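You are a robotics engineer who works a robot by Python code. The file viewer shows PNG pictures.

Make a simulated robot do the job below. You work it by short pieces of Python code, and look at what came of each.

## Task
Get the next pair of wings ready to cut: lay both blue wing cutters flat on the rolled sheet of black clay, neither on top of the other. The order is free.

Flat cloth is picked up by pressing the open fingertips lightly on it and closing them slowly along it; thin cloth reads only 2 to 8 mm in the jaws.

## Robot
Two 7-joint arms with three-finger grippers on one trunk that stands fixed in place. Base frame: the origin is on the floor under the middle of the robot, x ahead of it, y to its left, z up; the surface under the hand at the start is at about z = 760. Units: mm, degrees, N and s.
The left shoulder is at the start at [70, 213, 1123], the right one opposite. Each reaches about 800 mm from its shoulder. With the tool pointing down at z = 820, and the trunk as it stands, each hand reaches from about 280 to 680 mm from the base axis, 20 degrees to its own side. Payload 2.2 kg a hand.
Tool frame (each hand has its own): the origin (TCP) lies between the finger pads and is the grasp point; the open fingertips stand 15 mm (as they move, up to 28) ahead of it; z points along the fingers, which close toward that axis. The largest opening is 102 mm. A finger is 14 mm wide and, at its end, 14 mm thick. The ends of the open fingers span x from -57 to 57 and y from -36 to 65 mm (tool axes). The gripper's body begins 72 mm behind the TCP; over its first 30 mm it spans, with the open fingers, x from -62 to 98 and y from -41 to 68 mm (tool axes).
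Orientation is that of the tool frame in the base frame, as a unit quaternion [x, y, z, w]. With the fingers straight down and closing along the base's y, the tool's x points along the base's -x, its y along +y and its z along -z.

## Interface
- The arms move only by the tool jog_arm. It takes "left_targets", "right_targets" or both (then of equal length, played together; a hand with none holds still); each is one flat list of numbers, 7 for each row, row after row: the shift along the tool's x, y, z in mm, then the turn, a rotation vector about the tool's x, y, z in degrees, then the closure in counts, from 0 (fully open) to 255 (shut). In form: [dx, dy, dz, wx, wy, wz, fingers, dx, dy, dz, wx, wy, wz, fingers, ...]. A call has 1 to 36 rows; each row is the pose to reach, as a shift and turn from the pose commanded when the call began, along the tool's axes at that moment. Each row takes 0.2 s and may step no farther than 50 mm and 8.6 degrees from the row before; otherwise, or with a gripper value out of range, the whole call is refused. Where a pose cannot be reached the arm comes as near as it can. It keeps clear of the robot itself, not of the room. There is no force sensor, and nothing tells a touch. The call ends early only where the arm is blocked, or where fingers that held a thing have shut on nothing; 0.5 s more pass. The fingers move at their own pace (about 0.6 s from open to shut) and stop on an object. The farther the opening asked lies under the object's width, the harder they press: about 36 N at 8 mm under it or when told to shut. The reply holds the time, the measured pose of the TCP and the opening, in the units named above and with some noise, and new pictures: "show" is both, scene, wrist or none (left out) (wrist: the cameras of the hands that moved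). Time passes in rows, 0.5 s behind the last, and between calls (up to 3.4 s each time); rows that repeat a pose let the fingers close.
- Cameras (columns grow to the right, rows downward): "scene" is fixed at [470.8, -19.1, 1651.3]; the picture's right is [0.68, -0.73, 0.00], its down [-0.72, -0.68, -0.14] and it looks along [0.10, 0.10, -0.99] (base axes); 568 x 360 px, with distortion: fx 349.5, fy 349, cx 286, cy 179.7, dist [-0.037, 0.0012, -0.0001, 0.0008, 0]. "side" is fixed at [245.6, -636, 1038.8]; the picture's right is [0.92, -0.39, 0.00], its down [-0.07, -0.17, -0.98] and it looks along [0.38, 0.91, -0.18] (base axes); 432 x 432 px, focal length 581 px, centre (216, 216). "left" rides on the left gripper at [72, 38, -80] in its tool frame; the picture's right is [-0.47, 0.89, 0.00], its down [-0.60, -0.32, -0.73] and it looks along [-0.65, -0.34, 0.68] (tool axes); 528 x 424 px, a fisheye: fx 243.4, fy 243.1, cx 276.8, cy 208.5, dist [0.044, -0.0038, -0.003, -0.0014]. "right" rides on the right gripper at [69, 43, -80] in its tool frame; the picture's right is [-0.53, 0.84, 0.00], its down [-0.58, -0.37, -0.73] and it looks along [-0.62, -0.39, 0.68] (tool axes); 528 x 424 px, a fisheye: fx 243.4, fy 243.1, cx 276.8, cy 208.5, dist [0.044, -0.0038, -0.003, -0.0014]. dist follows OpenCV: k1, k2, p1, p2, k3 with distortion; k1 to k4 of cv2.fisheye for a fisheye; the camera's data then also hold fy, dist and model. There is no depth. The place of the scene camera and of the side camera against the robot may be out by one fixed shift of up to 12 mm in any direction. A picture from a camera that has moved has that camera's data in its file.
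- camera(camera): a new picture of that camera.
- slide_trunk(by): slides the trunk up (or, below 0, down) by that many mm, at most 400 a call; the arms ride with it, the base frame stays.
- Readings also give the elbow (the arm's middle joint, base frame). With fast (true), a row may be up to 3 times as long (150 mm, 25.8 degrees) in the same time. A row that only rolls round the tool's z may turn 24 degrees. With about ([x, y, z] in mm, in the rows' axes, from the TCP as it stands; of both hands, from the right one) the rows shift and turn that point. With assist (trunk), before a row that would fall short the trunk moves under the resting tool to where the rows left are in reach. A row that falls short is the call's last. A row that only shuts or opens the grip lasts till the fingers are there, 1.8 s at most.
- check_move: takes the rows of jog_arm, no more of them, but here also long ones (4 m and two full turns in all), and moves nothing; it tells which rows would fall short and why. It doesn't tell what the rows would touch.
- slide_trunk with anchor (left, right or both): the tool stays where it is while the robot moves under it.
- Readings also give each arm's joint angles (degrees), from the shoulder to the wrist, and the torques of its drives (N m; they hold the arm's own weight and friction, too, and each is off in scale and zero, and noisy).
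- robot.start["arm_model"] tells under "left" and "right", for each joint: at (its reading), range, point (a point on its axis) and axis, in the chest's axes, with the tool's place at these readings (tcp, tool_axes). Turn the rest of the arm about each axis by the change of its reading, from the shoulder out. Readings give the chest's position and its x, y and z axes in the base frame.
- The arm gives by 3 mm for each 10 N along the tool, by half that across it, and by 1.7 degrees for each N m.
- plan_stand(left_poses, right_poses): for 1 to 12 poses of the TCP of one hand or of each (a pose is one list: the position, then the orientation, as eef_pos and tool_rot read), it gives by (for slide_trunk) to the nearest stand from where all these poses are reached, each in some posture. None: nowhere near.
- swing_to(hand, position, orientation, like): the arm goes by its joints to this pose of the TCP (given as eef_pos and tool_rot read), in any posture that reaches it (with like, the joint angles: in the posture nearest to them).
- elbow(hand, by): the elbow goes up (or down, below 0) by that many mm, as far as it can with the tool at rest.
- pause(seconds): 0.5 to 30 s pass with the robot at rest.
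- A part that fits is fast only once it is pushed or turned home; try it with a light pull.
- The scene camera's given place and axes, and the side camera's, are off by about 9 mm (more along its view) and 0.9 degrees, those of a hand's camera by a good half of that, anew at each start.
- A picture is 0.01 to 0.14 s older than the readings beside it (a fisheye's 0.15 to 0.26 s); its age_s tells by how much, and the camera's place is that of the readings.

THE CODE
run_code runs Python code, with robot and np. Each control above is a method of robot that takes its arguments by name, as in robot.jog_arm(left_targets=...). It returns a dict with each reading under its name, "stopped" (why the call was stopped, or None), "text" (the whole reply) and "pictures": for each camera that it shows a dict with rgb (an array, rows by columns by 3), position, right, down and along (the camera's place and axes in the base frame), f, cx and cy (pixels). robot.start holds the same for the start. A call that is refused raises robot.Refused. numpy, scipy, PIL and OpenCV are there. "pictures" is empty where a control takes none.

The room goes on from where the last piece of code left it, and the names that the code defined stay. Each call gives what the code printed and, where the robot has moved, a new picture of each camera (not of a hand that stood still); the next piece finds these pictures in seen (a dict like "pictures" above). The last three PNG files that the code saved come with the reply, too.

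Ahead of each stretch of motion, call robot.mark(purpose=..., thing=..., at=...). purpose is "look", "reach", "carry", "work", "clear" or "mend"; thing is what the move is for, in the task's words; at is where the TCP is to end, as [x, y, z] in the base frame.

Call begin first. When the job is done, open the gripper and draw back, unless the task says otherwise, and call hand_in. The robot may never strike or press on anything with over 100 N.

Request:
begin()

```text
The code runs in /workdir/runs/start0.
clock: 0.0
left_eef_pos: [510.9, 257.4, 1030.6]
left_tool_rot: [-0.001, 1.0, 0.001, 0.0]
left_grip_width: 99.9
left_joint angles: [101.4, 47.0, -84.3, 87.3, 97.3, -104.3, 41.7]
left_joint torques: [12.32, -0.08, 8.54, -0.4, -0.14, -0.16, 0.09]
left_elbow: [292.6, 413.3, 1169.0]
right_eef_pos: [528.1, -184.1, 1038.0]
right_tool_rot: [0.0, 1.0, -0.002, -0.001]
right_grip_width: 99.8
right_joint angles: [102.8, 35.3, -85.5, 81.6, -81.3, 103.3, -132.3]
right_joint torques: [15.52, -0.81, 4.19, -3.52, -0.4, -0.33, 0.06]
right_elbow: [325.3, -364.3, 1185.7]
trunk travel left (down, up): [-661.0, 279.0]
chest position: [-0.0, 0.1, 1122.7]
chest axes: [[1.0, -0.0002, 0.0], [0.0002, 1.0, 0.0], [0.0, 0.0, 1.0]]
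at 0 s; pictures: scene, right, left, side
```

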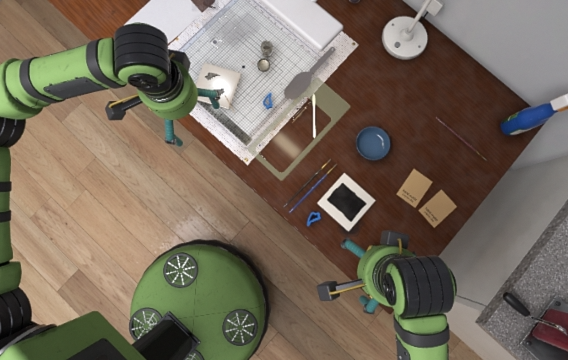

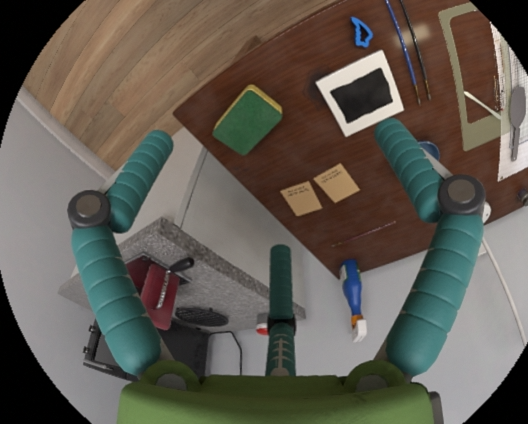

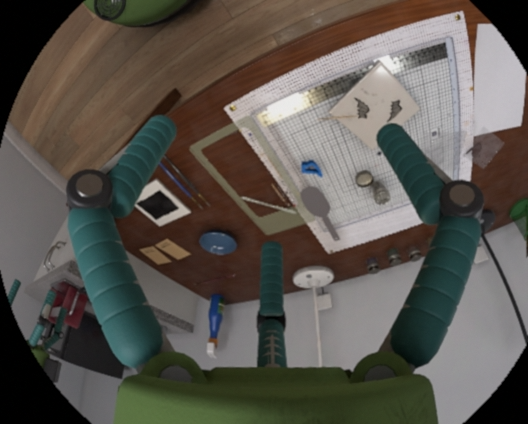

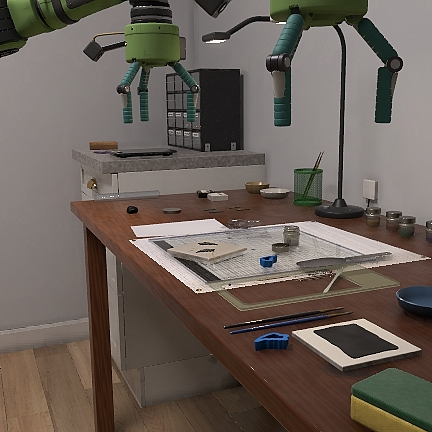

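```python
from PIL import Image
import cv2
P=robot.start['pictures']
for k,v in P.items():
    print(k,{a:(b if a!='rgb' else b.shape) for a,b in v.items()})
print({k:v for k,v in robot.start.items() if k not in('pictures',)})
def crop(pic,box,s,name):
    im=Image.fromarray(pic['rgb']).crop(box)
    im=im.resize((im.width*s,im.height*s),Image.BICUBIC); im.save(name)
crop(P['scene'],(220,60,420,260),5,'a.png')
crop(P['side'],(220,220,432,400),5,'b.png')
crop(P['right'],(290,0,440,150),6,'c.png')
```

```text
scene {'position': array([ 470.8,  -19.1, 1651.3]), 'right': array([ 0.6841, -0.7294,  0.    ]), 'down': array([-0.7221, -0.6773, -0.1406]), 'along': array([ 0.1025,  0.0962, -0.9901]), 'f': 349.5, 'cx': 286.0, 'cy': 179.7, 'fy': 349.0, 'dist': array([-0.037 ,  0.0012, -0.0001,  0.0008,  0.    ]), 'model': 'radial', 'age_s': 0.112, 'rgb': (360, 568, 3)}
right {'position': array([ 460.8, -139.7, 1119.1]), 'right': array([ 5.355e-01,  8.445e-01, -7.000e-04]), 'down': array([ 0.5752, -0.3641,  0.7325]), 'along': array([ 0.6183, -0.3927, -0.6807]), 'f': 243.4, 'cx': 276.8, 'cy': 208.5, 'fy': 243.1, 'dist': array([ 0.044 , -0.0038, -0.003 , -0.0014]), 'model': 'fisheye', 'age_s': 0.209, 'rgb': (424, 528, 3)}
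left {'position': array([ 440.7,  293.9, 1110.4]), 'right': array([ 4.624e-01,  8.867e-01, -6.000e-04]), 'down': array([ 0.6051, -0.315 ,  0.7312]), 'along': array([ 0.6481, -0.3385, -0.6822]), 'f': 243.4, 'cx': 276.8, 'cy': 208.5, 'fy': 243.1, 'dist': array([ 0.044 , -0.0038, -0.003 , -0.0014]), 'model': 'fisheye', 'age_s': 0.175, 'rgb': (424, 528, 3)}
side {'position': array([ 245.6, -636. , 1038.8]), 'right': array([ 0.9226, -0.3858,  0.    ]), 'down': array([-0.0714, -0.1707, -0.9827]), 'along': array([ 0.3792,  0.9066, -0.185 ]), 'f': 580.7, 'cx': 216.0, 'cy': 216.0, 'age_s': 0.133, 'rgb': (432, 432, 3)}
{'stopped': None, 'text': 'clock: 0.0\nleft_eef_pos: [510.9, 257.4, 1030.6]\nleft_tool_rot: [-0.001, 1.0, 0.001, 0.0]\nleft_grip_width: 99.9\nleft_joint angles: [101.4, 47.0, -84.3, 87.3, 97.3, -104.3, 41.7]\nleft_joint torques: [12.32, -0.08, 8.54, -0.4, -0.14, -0.16, 0.09]\nleft_elbow: [292.6, 413.3, 1169.0]\nright_eef_pos: [528.1, -184.1, 1038.0]\nright_tool_rot: [0.0, 1.0, -0.002, -0.001]\nright_grip_width: 99.8\nright_joint angles: [102.8, 35.3, -85.5, 81.6, -81.3, 103.3, -132.3]\nright_joint torques: [15.52, -0.81, 4.19, -3.52, -0.4, -0.33, 0.06]\nright_elbow: [325.3, -364.3, 1185.7]\ntrunk travel left (down, up): [-661.0, 279.0]\nchest position: [-0.0, 0.1, 1122.7]\nchest axes: [[1.0, -0.0002, 0.0], [0.0002, 1.0, 0.0], [0.0, 0.0, 1.0]]', 'clock': 0.0, 'left_eef_pos': [510.9, 257.4, 1030.6], 'left_tool_rot': [-0.001, 1.0, 0.001, 0.0], 'left_grip_width': 99.9, 'left_joint angles': [101.4, 47.0, -84.3, 87.3, 97.3, -104.3, 41.7], 'left_joint torques': [12.32, -0.08, 8.54, -0.4, -0.14, -0.16, 0.09], 'left_elbow': [292.6, 413.3, 1169.0], 'right_eef_pos': [528.1, -184.1, 1038.0], 'right_tool_rot': [0.0, 1.0, -0.002, -0.001], 'right_grip_width': 99.8, 'right_joint angles':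 [102.8, 35.3, -85.5, 81.6, -81.3, 103.3, -132.3], 'right_joint torques': [15.52, -0.81, 4.19, -3.52, -0.4, -0.33, 0.06], 'right_elbow': [325.3, -364.3, 1185.7], 'trunk travel left (down, up)': [-661.0, 279.0], 'chest position': [-0.0, 0.1, 1122.7], 'chest axes': [[1.0, -0.0002, 0.0], [0.0002, 1.0, 0.0], [0.0, 0.0, 1.0]], 'arm_model': {'left': {'at': [101.41, 47.02, -84.27, 87.28, 97.32, -104.34, 41.67], 'range': [[-66.0, 170.0], [-23.0, 147.0], [-147.0, 147.0], [2.0, 144.0], [-164.0, 164.0], [-115.0, 115.0], [-172.0, 172.0]], 'point': [[70.0, 146.2, 0.0], [70.0, 213.3, 0.0], [130.5, 279.5, 12.2], [291.5, 414.4, 47.6], [374.3, 379.1, 73.3], [511.5, 257.4, 120.2], [511.5, 257.3, 65.2]], 'axis': [[0.0, -1.0, 0.0], [-0.1978, 0.0, 0.9802], [-0.6683, -0.7315, -0.1349], [0.2684, -0.0681, -0.9609], [-0.7247, 0.6429, -0.248], [-0.6636, -0.7481, 0.0001], [-0.0001, 0.0003, 1.0]], 'slides': [False, False, False, False, False, False, False], 'tcp': [511.5, 257.3, -93.3], 'tool_axes': [[-1.0, -0.0016, -0.0001], [-0.0016, 1.0, -0.0003], [0.0001, -0.0003, -1.0]]}, 'right': {'at': [102.78, 35.28, -85.47, 81.55, -81.27, 103.26, -132.28], 'range': [[-66.0, 170.0], [-23.0, 147.0], [-147.0, 147.0], [2.0, 144.0], [-164.0, 164.0], [-115.0, 115.0], [-172.0, 172.0]], 'point': [[70.0, -146.2, 0.0], [70.0, -213.3, 0.0], [142.1, -265.5, 16.3], [325.8, -364.1, 60.3], [404.4, -319.8, 85.0], [528.4, -183.5, 128.3], [528.5, -183.5, 73.3]], 'axis': [[0.0, -1.0, 0.0], [0.2212, 0.0, -0.9752], [0.7961, -0.5776, 0.1806], [-0.2651, -0.0645, 0.9621], [0.655, 0.7201, 0.2288], [-0.7396, 0.673, -0.0009], [0.0003, -0.001, -1.0]], 'slides': [False, False, False, False, False, False, False], 'tcp': [528.5, -183.7, -85.2], 'tool_axes': [[-1.0, 0.0004, -0.0003], [0.0004, 1.0, -0.001], [0.0003, -0.001, -1.0]]}}}
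at 0 s; pictures: a.png, b.png, c.png
```

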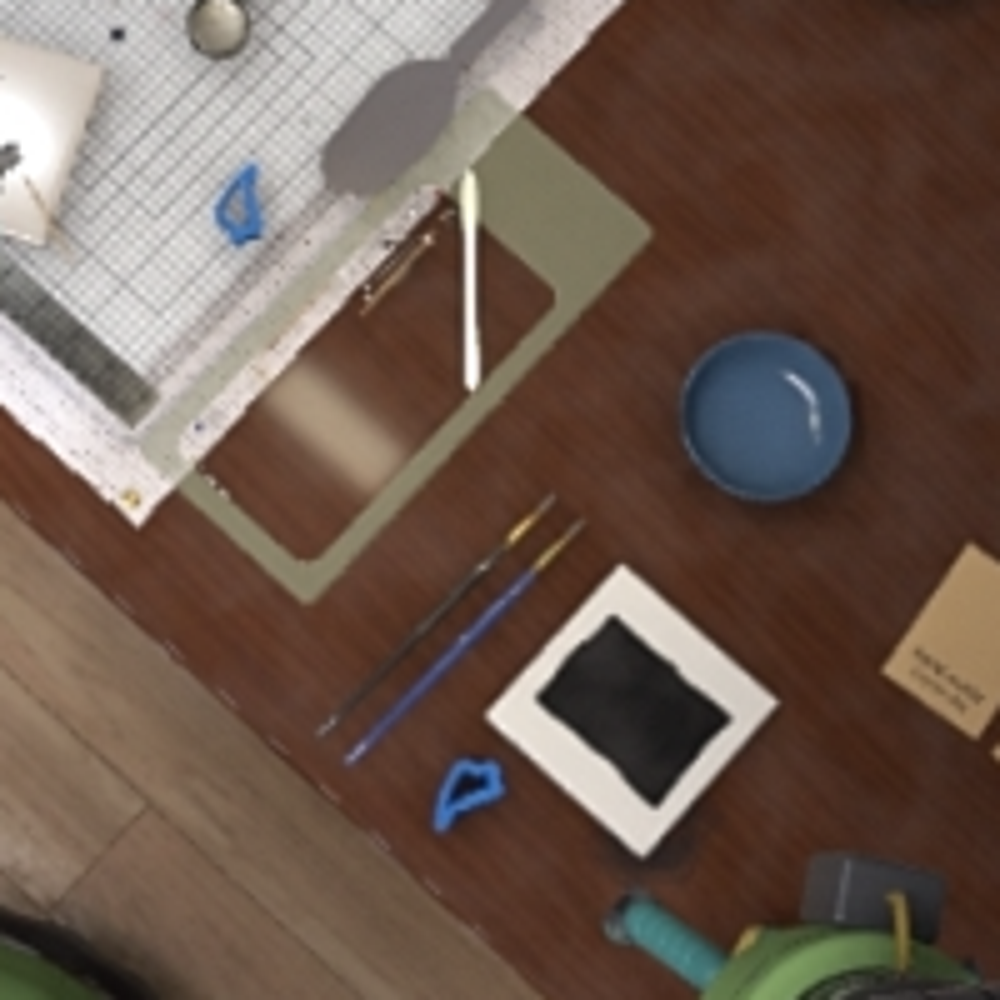

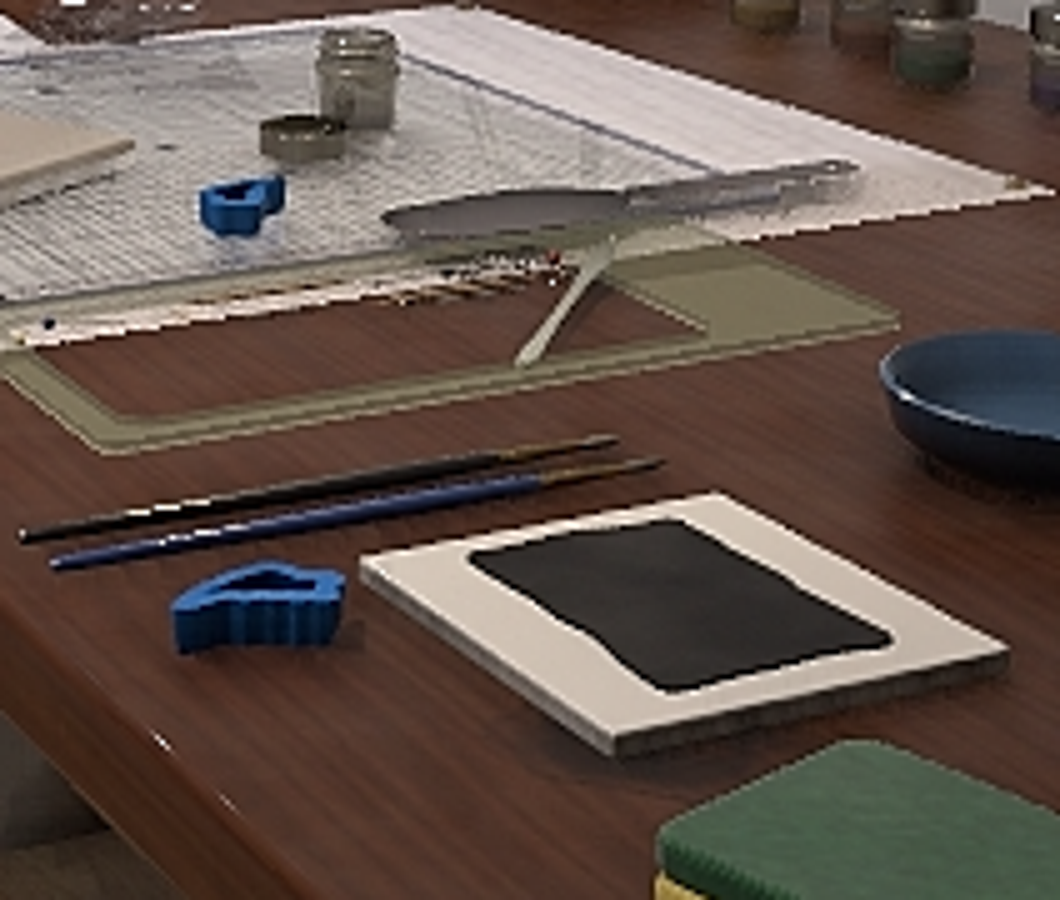

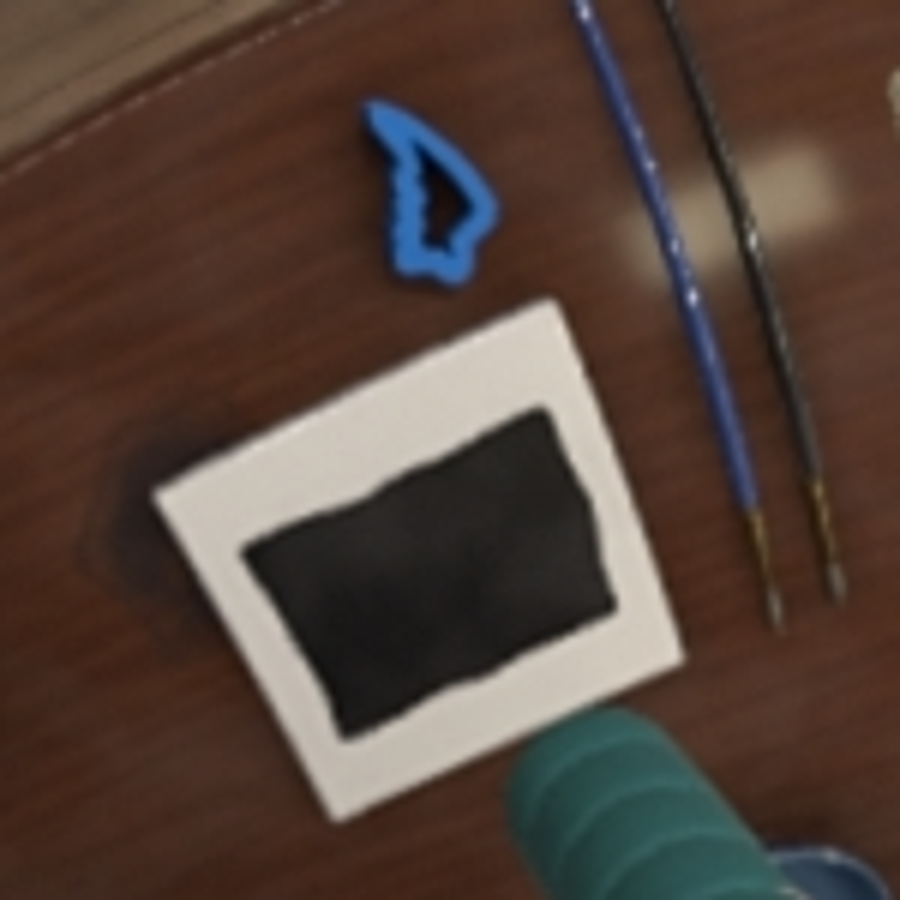

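```python
from scipy.spatial.transform import Rotation as Rot
from scipy.optimize import least_squares
def Kof(p): return np.array([[p['f'],0,p['cx']],[0,p.get('fy',p['f']),p['cy']],[0,0,1.]])
def Rof(p): return np.stack([p['right'],p['down'],p['along']],1)
def ray(p,uv):
    uv=np.array(uv,float).reshape(-1,1,2)
    m=p.get('model')
    if m=='fisheye': n=cv2.fisheye.undistortPoints(uv,Kof(p),np.array(p['dist'],float))
    elif m=='radial': n=cv2.undistortPoints(uv,Kof(p),np.array(p['dist'],float))
    else: n=cv2.undistortPoints(uv,Kof(p),None)
    n=n.reshape(-1,2); d=np.c_[n,np.ones(len(n))]@Rof(p).T
    return d/np.linalg.norm(d,axis=1,keepdims=True)
def onz(p,uv,z):
    d=ray(p,uv); o=np.array(p['position']); t=(z-o[2])/d[:,2]
    return o+d*t[:,None]
def proj(p,X):
    X=np.array(X,float).reshape(-1,3); c=(X-p['position'])@Rof(p)
    m=p.get('model')
    if m=='fisheye':
        r=np.hypot(c[:,0],c[:,1]); th=np.arctan2(r,c[:,2]); k=p['dist']
        td=th*(1+k[0]*th**2+k[1]*th**4+k[2]*th**6+k[3]*th**8)
        s=td/np.maximum(r,1e-9)
        return np.c_[p['f']*c[:,0]*s+p['cx'],p['fy']*c[:,1]*s+p['cy']]
    d=np.array(p['dist'],float) if m=='radial' else np.zeros(5)
    return cv2.projectPoints(c.reshape(-1,1,3),np.zeros(3),np.zeros(3),Kof(p),d)[0].reshape(-1,2)
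def tri(obs):
    A=np.zeros((3,3));b=np.zeros(3)
    for p,uv in obs:
        d=ray(p,uv)[0];M=np.eye(3)-np.outer(d,d);A+=M;b+=M@p['position']
    X=np.linalg.solve(A,b)
    return X,[round(float(np.linalg.norm(np.cross(X-p['position'],ray(p,uv)[0]))),1) for p,uv in obs]
def un(box,s,pt): return (box[0]+(pt[0]+.5)/s-.5, box[1]+(pt[1]+.5)/s-.5)
def ortho(p,x0,x1,y0,y1,z,s,name=None,grid=10):
    # picture: up = +x, left = +y
    ys=np.arange(y1,y0,-1/s); xs=np.arange(x1,x0,-1/s)
    Y,X=np.meshgrid(ys,xs)
    uv=proj(p,np.c_[X.ravel(),Y.ravel(),np.full(X.size,z)]).astype(np.float32)
    im=cv2.remap(p['rgb'],uv[:,0].reshape(X.shape),uv[:,1].reshape(X.shape),cv2.INTER_CUBIC)
    raw=im.copy()
    if grid:
        for x in np.arange(np.ceil(x0/grid)*grid,x1,grid):
            r=int(round((x1-x)*s)); cv2.putText(im,str(int(x)),(0,r+4),0,0.35,(255,255,0),1)
            for y in np.arange(np.ceil(y0/grid)*grid,y1,grid):
                c=int(round((y1-y)*s)); cv2.circle(im,(c,r),1,(255,255,0),-1)
        for y in np.arange(np.ceil(y0/grid)*grid,y1,grid):
            c=int(round((y1-y)*s)); cv2.putText(im,str(int(y)),(c-12,10),0,0.35,(255,255,0),1)
    if name: Image.fromarray(im).save(name)
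    return im
np.set_printoptions(precision=1,suppress=True)
sc=lambda pt:un((220,60),5,pt); sd=lambda pt:un((220,220),5,pt); rr=lambda pt:un((290,0),6,pt)
pts={'t_nl':[(487,714),(361,558),(553,298)],'t_fl':[(622,563),(718,492),(686,659)],'t_fr':[(779,703),(1008,648),(336,824)],'t_nr':[(643,857),(613,738),(153,493)],
'c_nl':[(538,697),(467,556),(545,406)],'c_fl':[(613,615),(678,518),(617,608)],'c_fr':[(732,716),(895,641),(343,741)],'c_nr':[(657,808),(671,694),(241,551)],
'tipA':[(438,829),(174,606),(368,102)],'br1':[(347,763),(52,566),None],'br1t':[(583,520),(664,462),(777,628)],'br2t':[(554,495),(618,440),(839,602)]}
for k,(a,b,c) in pts.items():
    o=[(P['scene'],sc(a)),(P['side'],sd(b))]+([(P['right'],rr(c))] if c else [])
    print(k,tri(o),tri(o[:2])[0],[onz(p,uv,767)[0][:2] for p,uv in o])
crop(P['left'],(280,130,360,210),10,'a.png')
ortho(P['scene'],400,760,-260,300,762,2,'b.png',grid=20)
ortho(P['left'],400,760,-260,300,762,2,'c.png',grid=20);
```

```text
t_nl (array([584.6, -38.8, 763. ]), [13.4, 11.9, 3.5]) [585.2 -36.2 763. ] [array([573.6, -30.2]), array([592.9, -47.7]), array([582.6, -43.6])]
t_fl (array([691.3, -38.1, 764.6]), [15.4, 12.5, 3.3]) [691.1 -36.  764. ] [array([678.3, -28.4]), array([702. , -44.1]), array([691.2, -41.7])]
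t_fr (array([ 691.4, -146.7,  765.4]), [16.1, 11.4, 5.0]) [ 691.4 -143.7  763.4] [array([ 679.2, -134.8]), array([ 701.8, -151.8]), array([ 693.3, -151. ])]
t_nr (array([ 584.4, -147.4,  762.8]), [14.4, 11.2, 5.0]) [ 585.6 -143.4  761.3] [array([ 574.1, -135.9]), array([ 591.5, -156.2]), array([ 583.2, -152.3])]
c_nl (array([608.1, -51.7, 764.7]), [13.0, 11.0, 3.3]) [608.5 -49.2 764.6] [array([597.7, -43.3]), array([617.7, -56.7]), array([607.2, -55.6])]
c_fl (array([667.5, -52.8, 766. ]), [15.4, 12.9, 3.1]) [667.5 -50.6 765.6] [array([655.1, -43. ]), array([681.2, -55.5]), array([667.8, -56. ])]
c_fr (array([ 669.6, -134. ,  765.1]), [16.1, 11.9, 5.2]) [ 670.3 -130.3  763.4] [array([ 657.9, -121.7]), array([ 680.6, -138.7]), array([ 669.9, -139.1])]
c_nr (array([ 607.9, -135.6,  763.9]), [14.4, 11.1, 4.6]) [ 608.6 -132.1  762.6] [array([ 597.2, -124.8]), array([ 616.1, -142.7]), array([ 607.4, -140.2])]
tipA (array([523.1, -60.1, 768.6]), [12.6, 11.2, 4.9]) [524.5 -56.3 768.4] [array([514.1, -51.4]), array([537.1, -56.7]), array([522. , -64.6])]
br1 (array([518.1,   0.1, 758.5]), [11.7, 11.7]) [518.1   0.1 758.5] [array([507. ,   4.6]), array([520.5, -23. ])]
br1t (array([695.3,  -8.4, 762.2]), [16.0, 12.9, 3.6]) [695.1  -6.2 761.7] [array([681.3,   1.3]), array([702.5, -19.8]), array([693.7, -13.4])]
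br2t (array([695. ,  11.9, 762.1]), [15.8, 12.5, 3.6]) [694.5  13.9 761.6] [array([680.8,  21. ]), array([701.3,  -0.4]), array([693.8,   6.8])]
at 0 s; pictures: a.png, b.png, c.png
```

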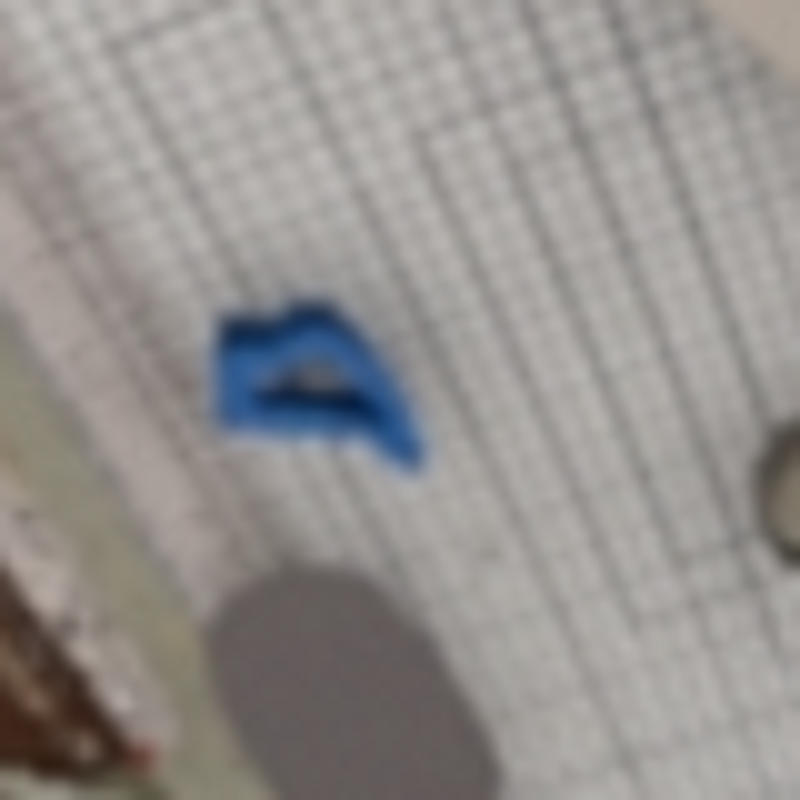

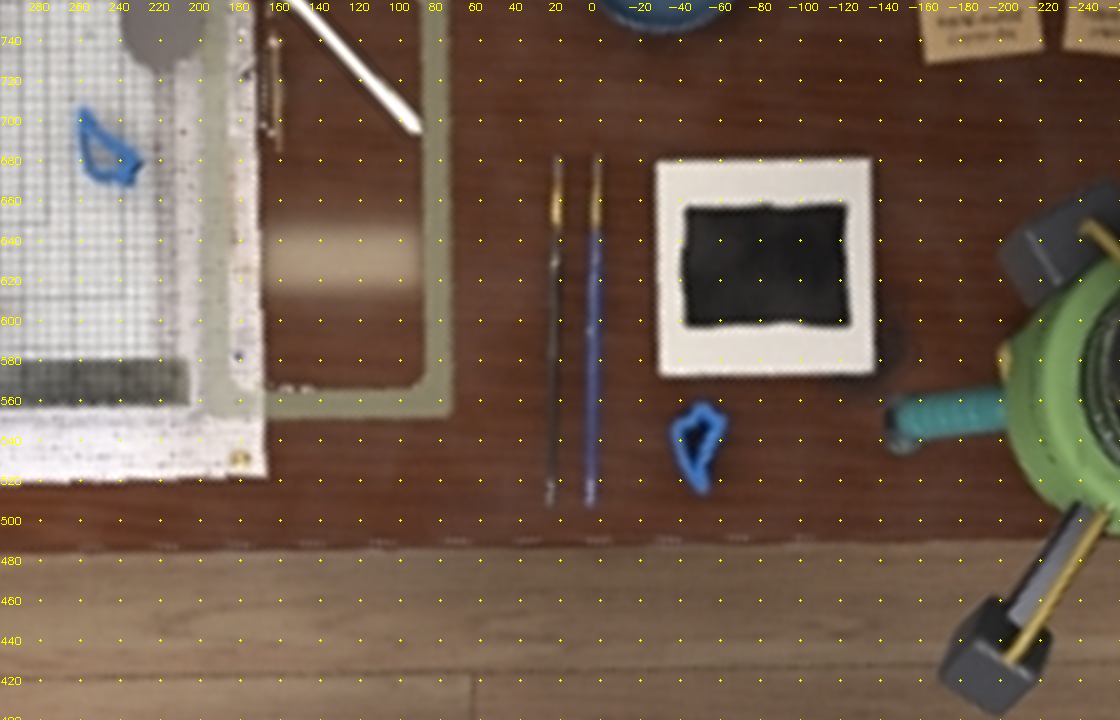

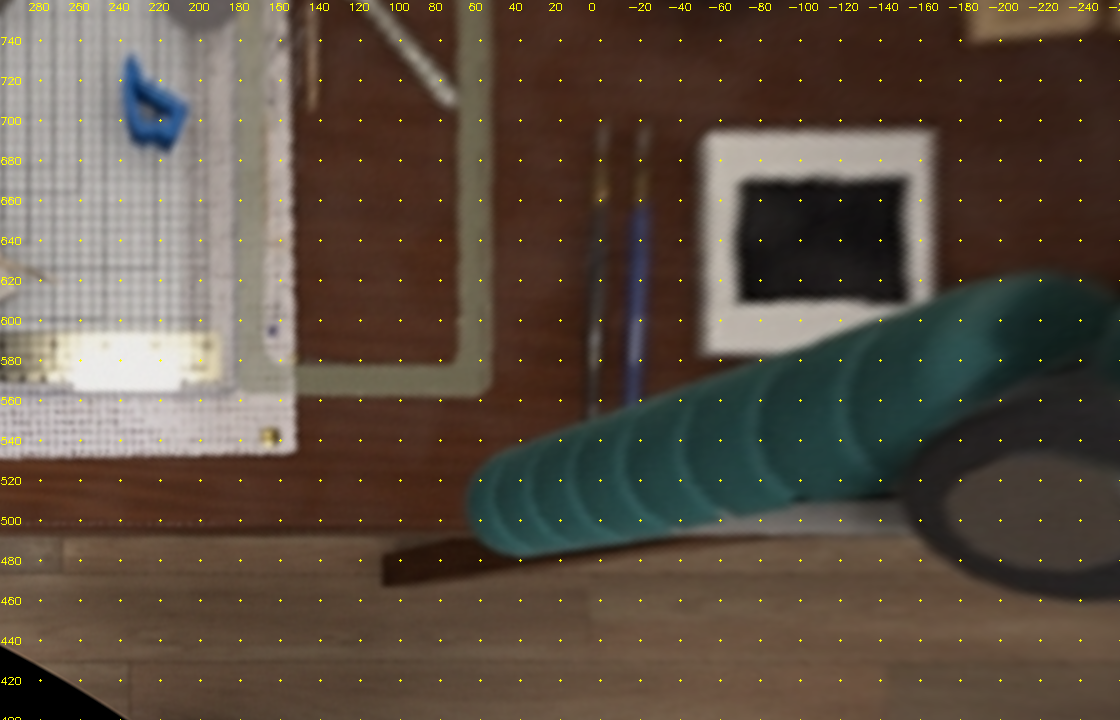

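```python
def avg(cam,n=6):
    ps=[]
    for i in range(n):
        r=robot.camera(camera=cam); ps.append(r['pictures'][cam])
    p=dict(ps[0]); p['rgb']=np.mean([q['rgb'].astype(float) for q in ps],0).round().astype(np.uint8)
    p['position']=np.mean([q['position'] for q in ps],0)
    M=np.mean([Rof(q) for q in ps],0); U,_,V=np.linalg.svd(M); M=U@V
    p['right'],p['down'],p['along']=M.T
    p['sd']=np.std([q['position'] for q in ps],0)
    return p,r
A0={}
for c in ['scene','side','left','right']:
    A0[c],r=avg(c); print(c,A0[c]['position'],A0[c]['sd'])
print(r.keys()); print(r['text'])
crop(A0['side'],(80,0,432,140),4,'a.png')
crop(A0['right'],(0,0,528,424),3,'b.png')
crop(A0['left'],(0,0,528,424),3,'c.png')
```

```text
scene [ 470.8  -19.1 1651.3] [0. 0. 0.]
side [ 245.6 -636.  1038.8] [0. 0. 0.]
left [ 440.7  293.9 1110.4] [0. 0. 0.]
right [ 460.8 -139.7 1119.1] [0. 0. 0.]
dict_keys(['stopped', 'text', 'taken', 'pictures'])
taken
at 0 s; pictures: a.png, b.png, c.png
```

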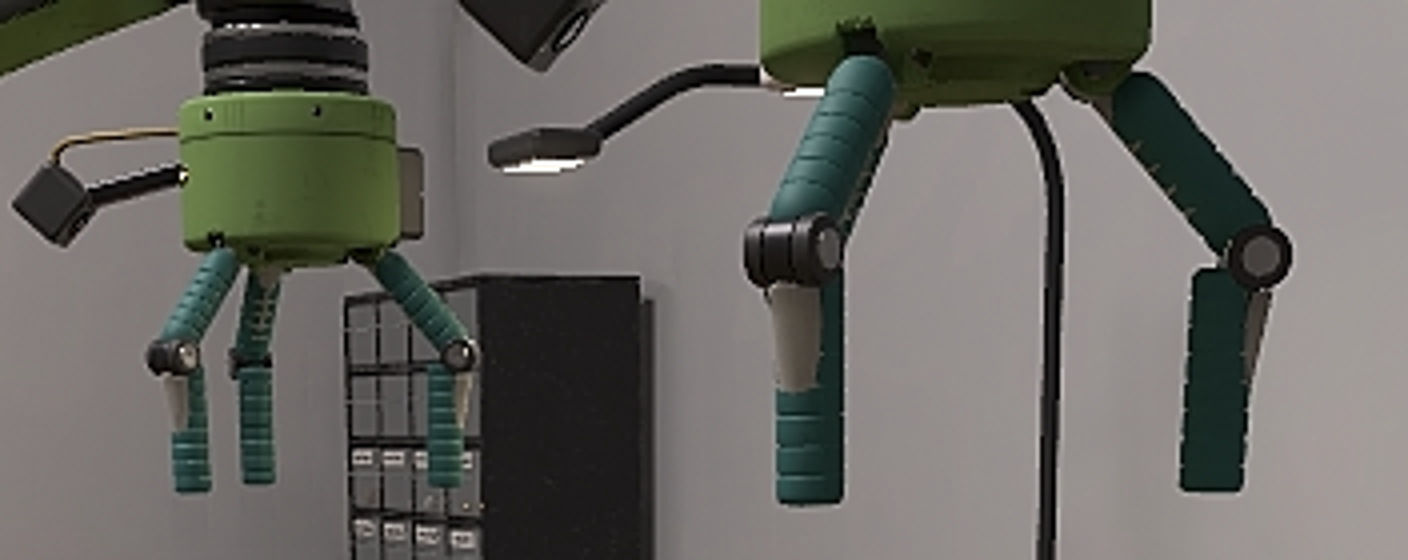

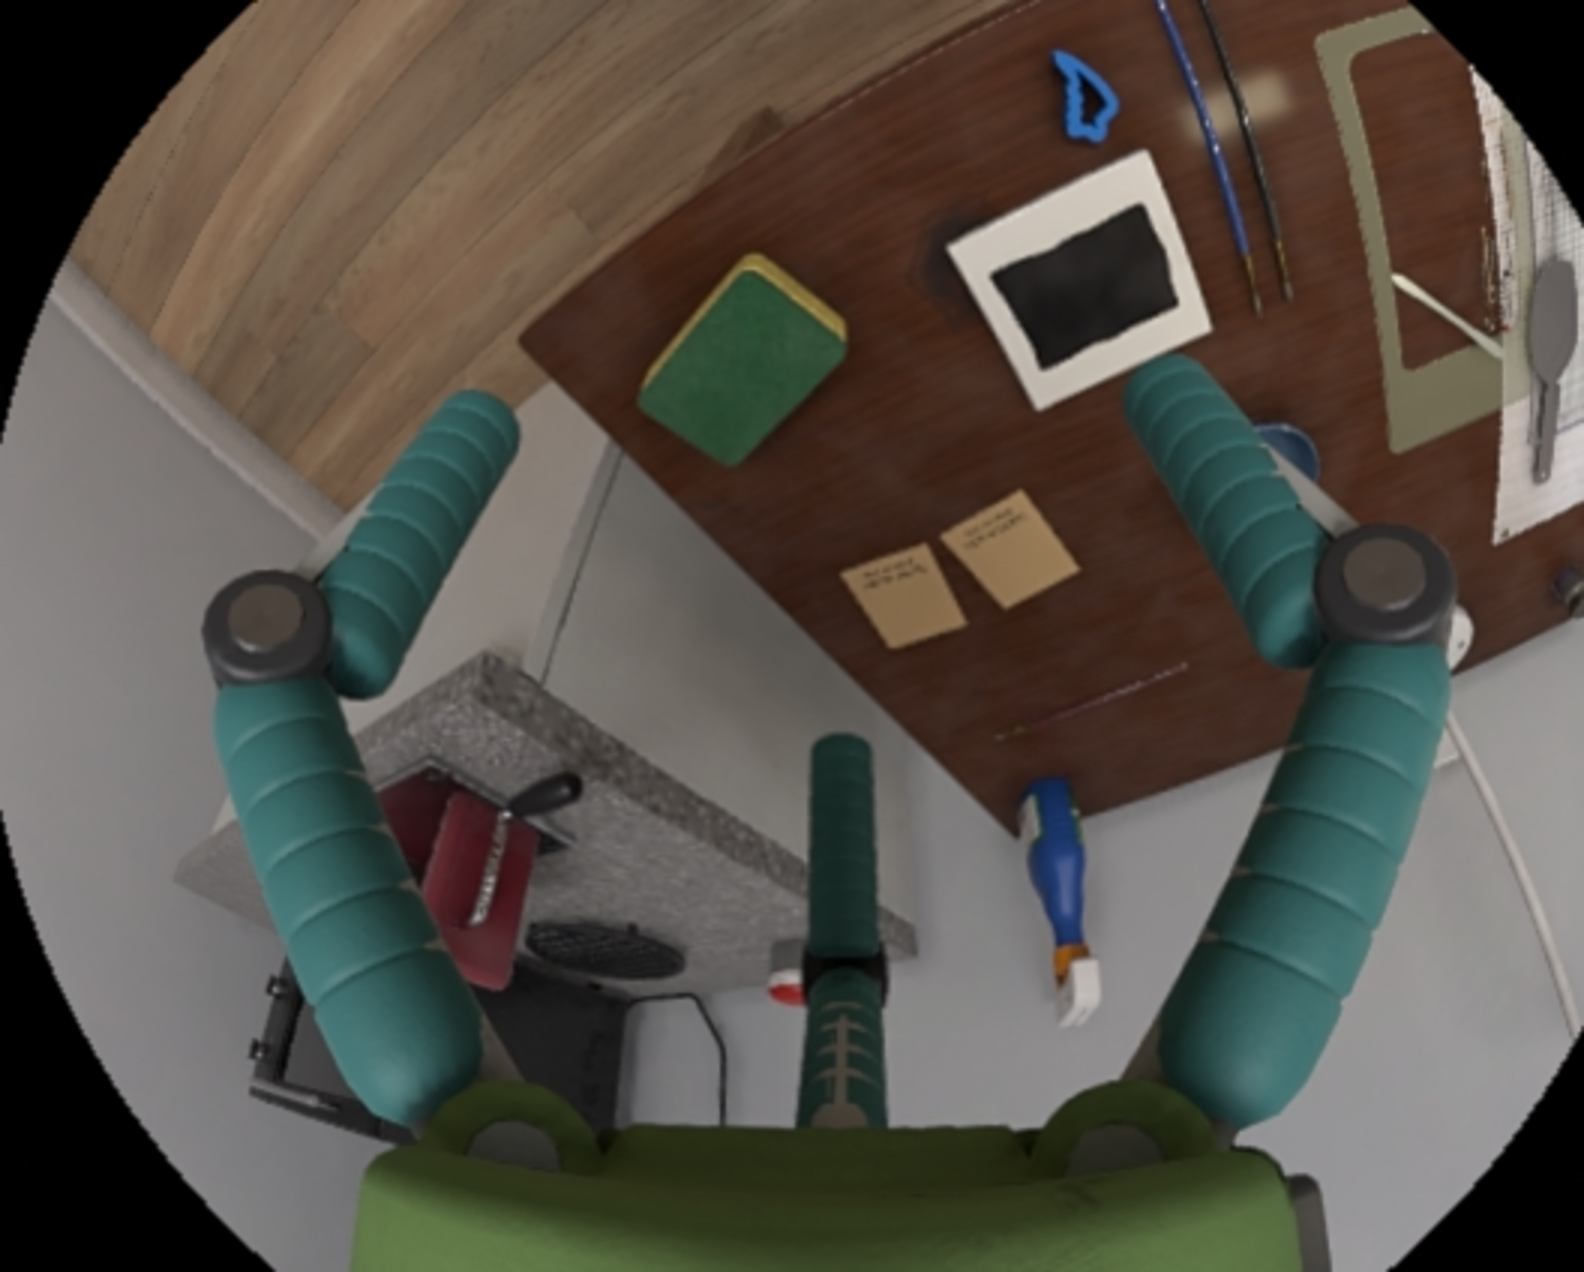

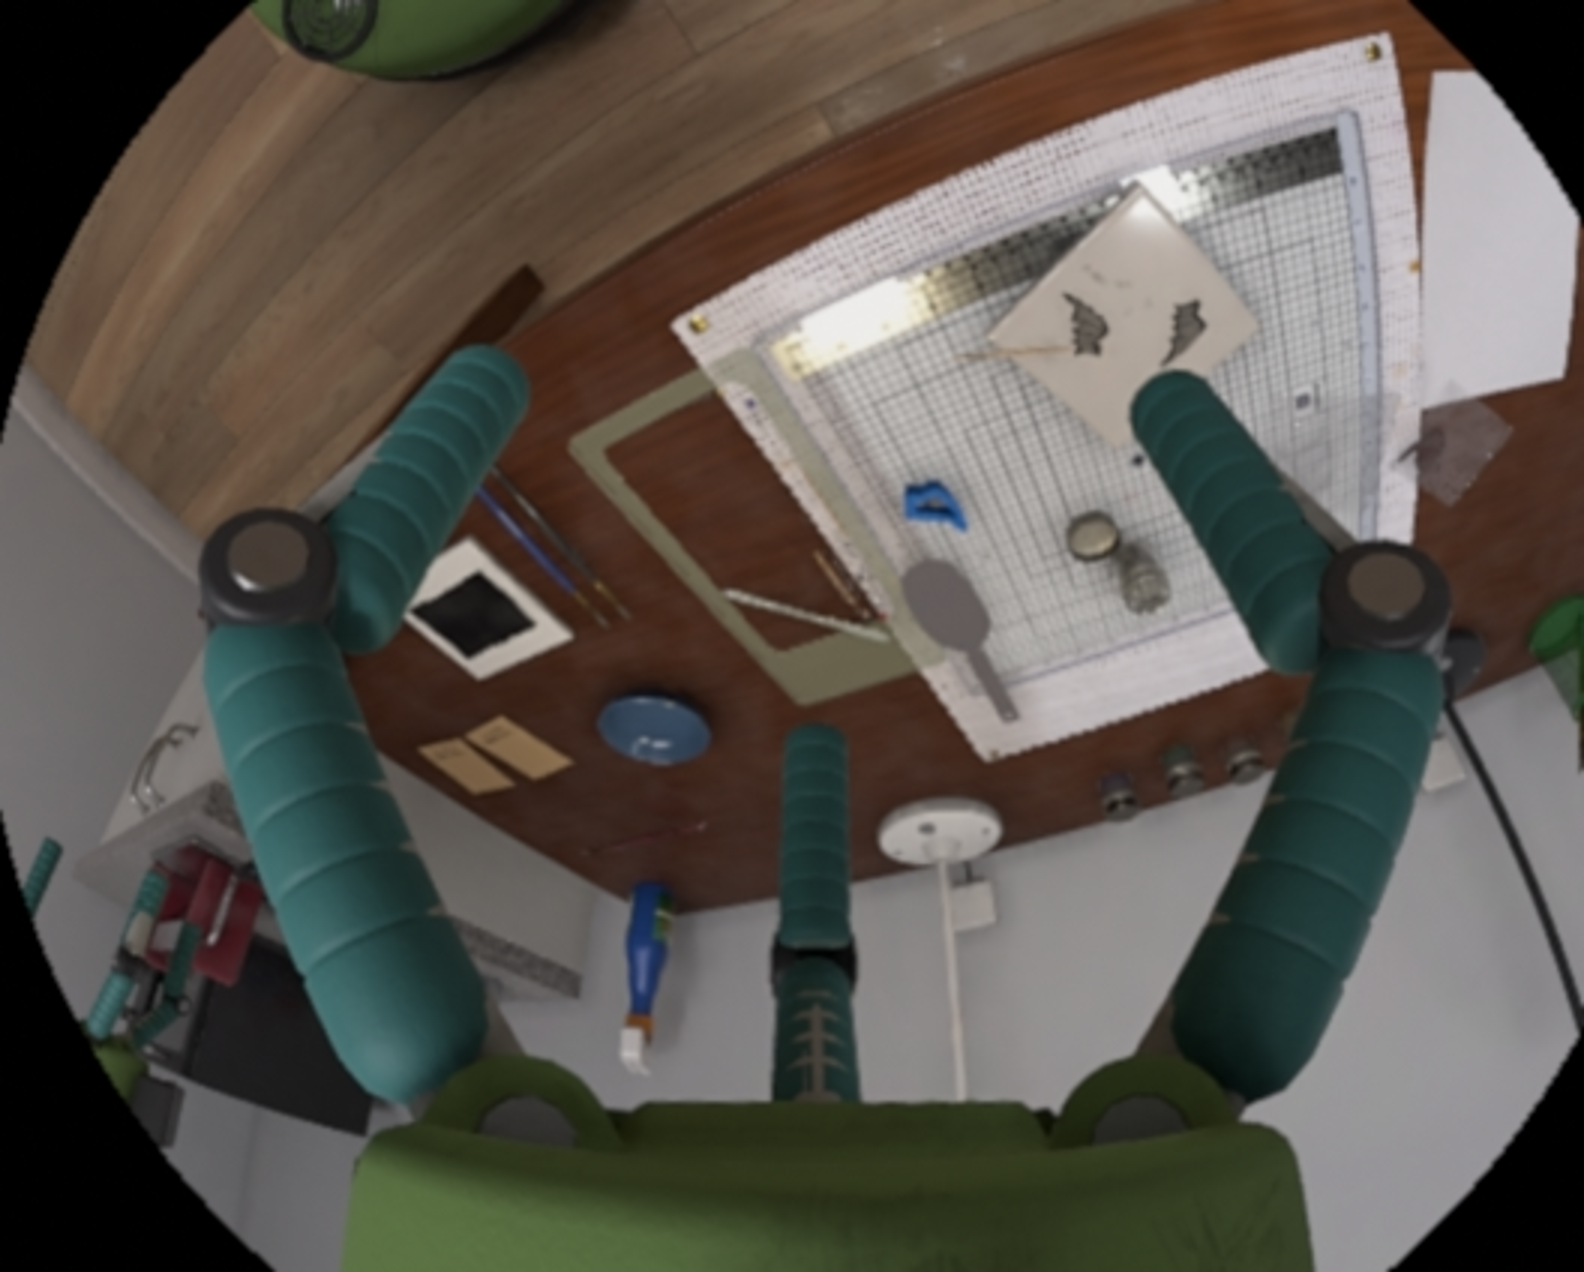

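```python
crop(A0['scene'],(150,0,568,270),4,'a.png')
crop(A0['side'],(110,190,432,432),5,'b.png')
crop(A0['left'],(120,90,400,290),6,'c.png')
```

```text
at 0 s; pictures: a.png, b.png, c.png
```

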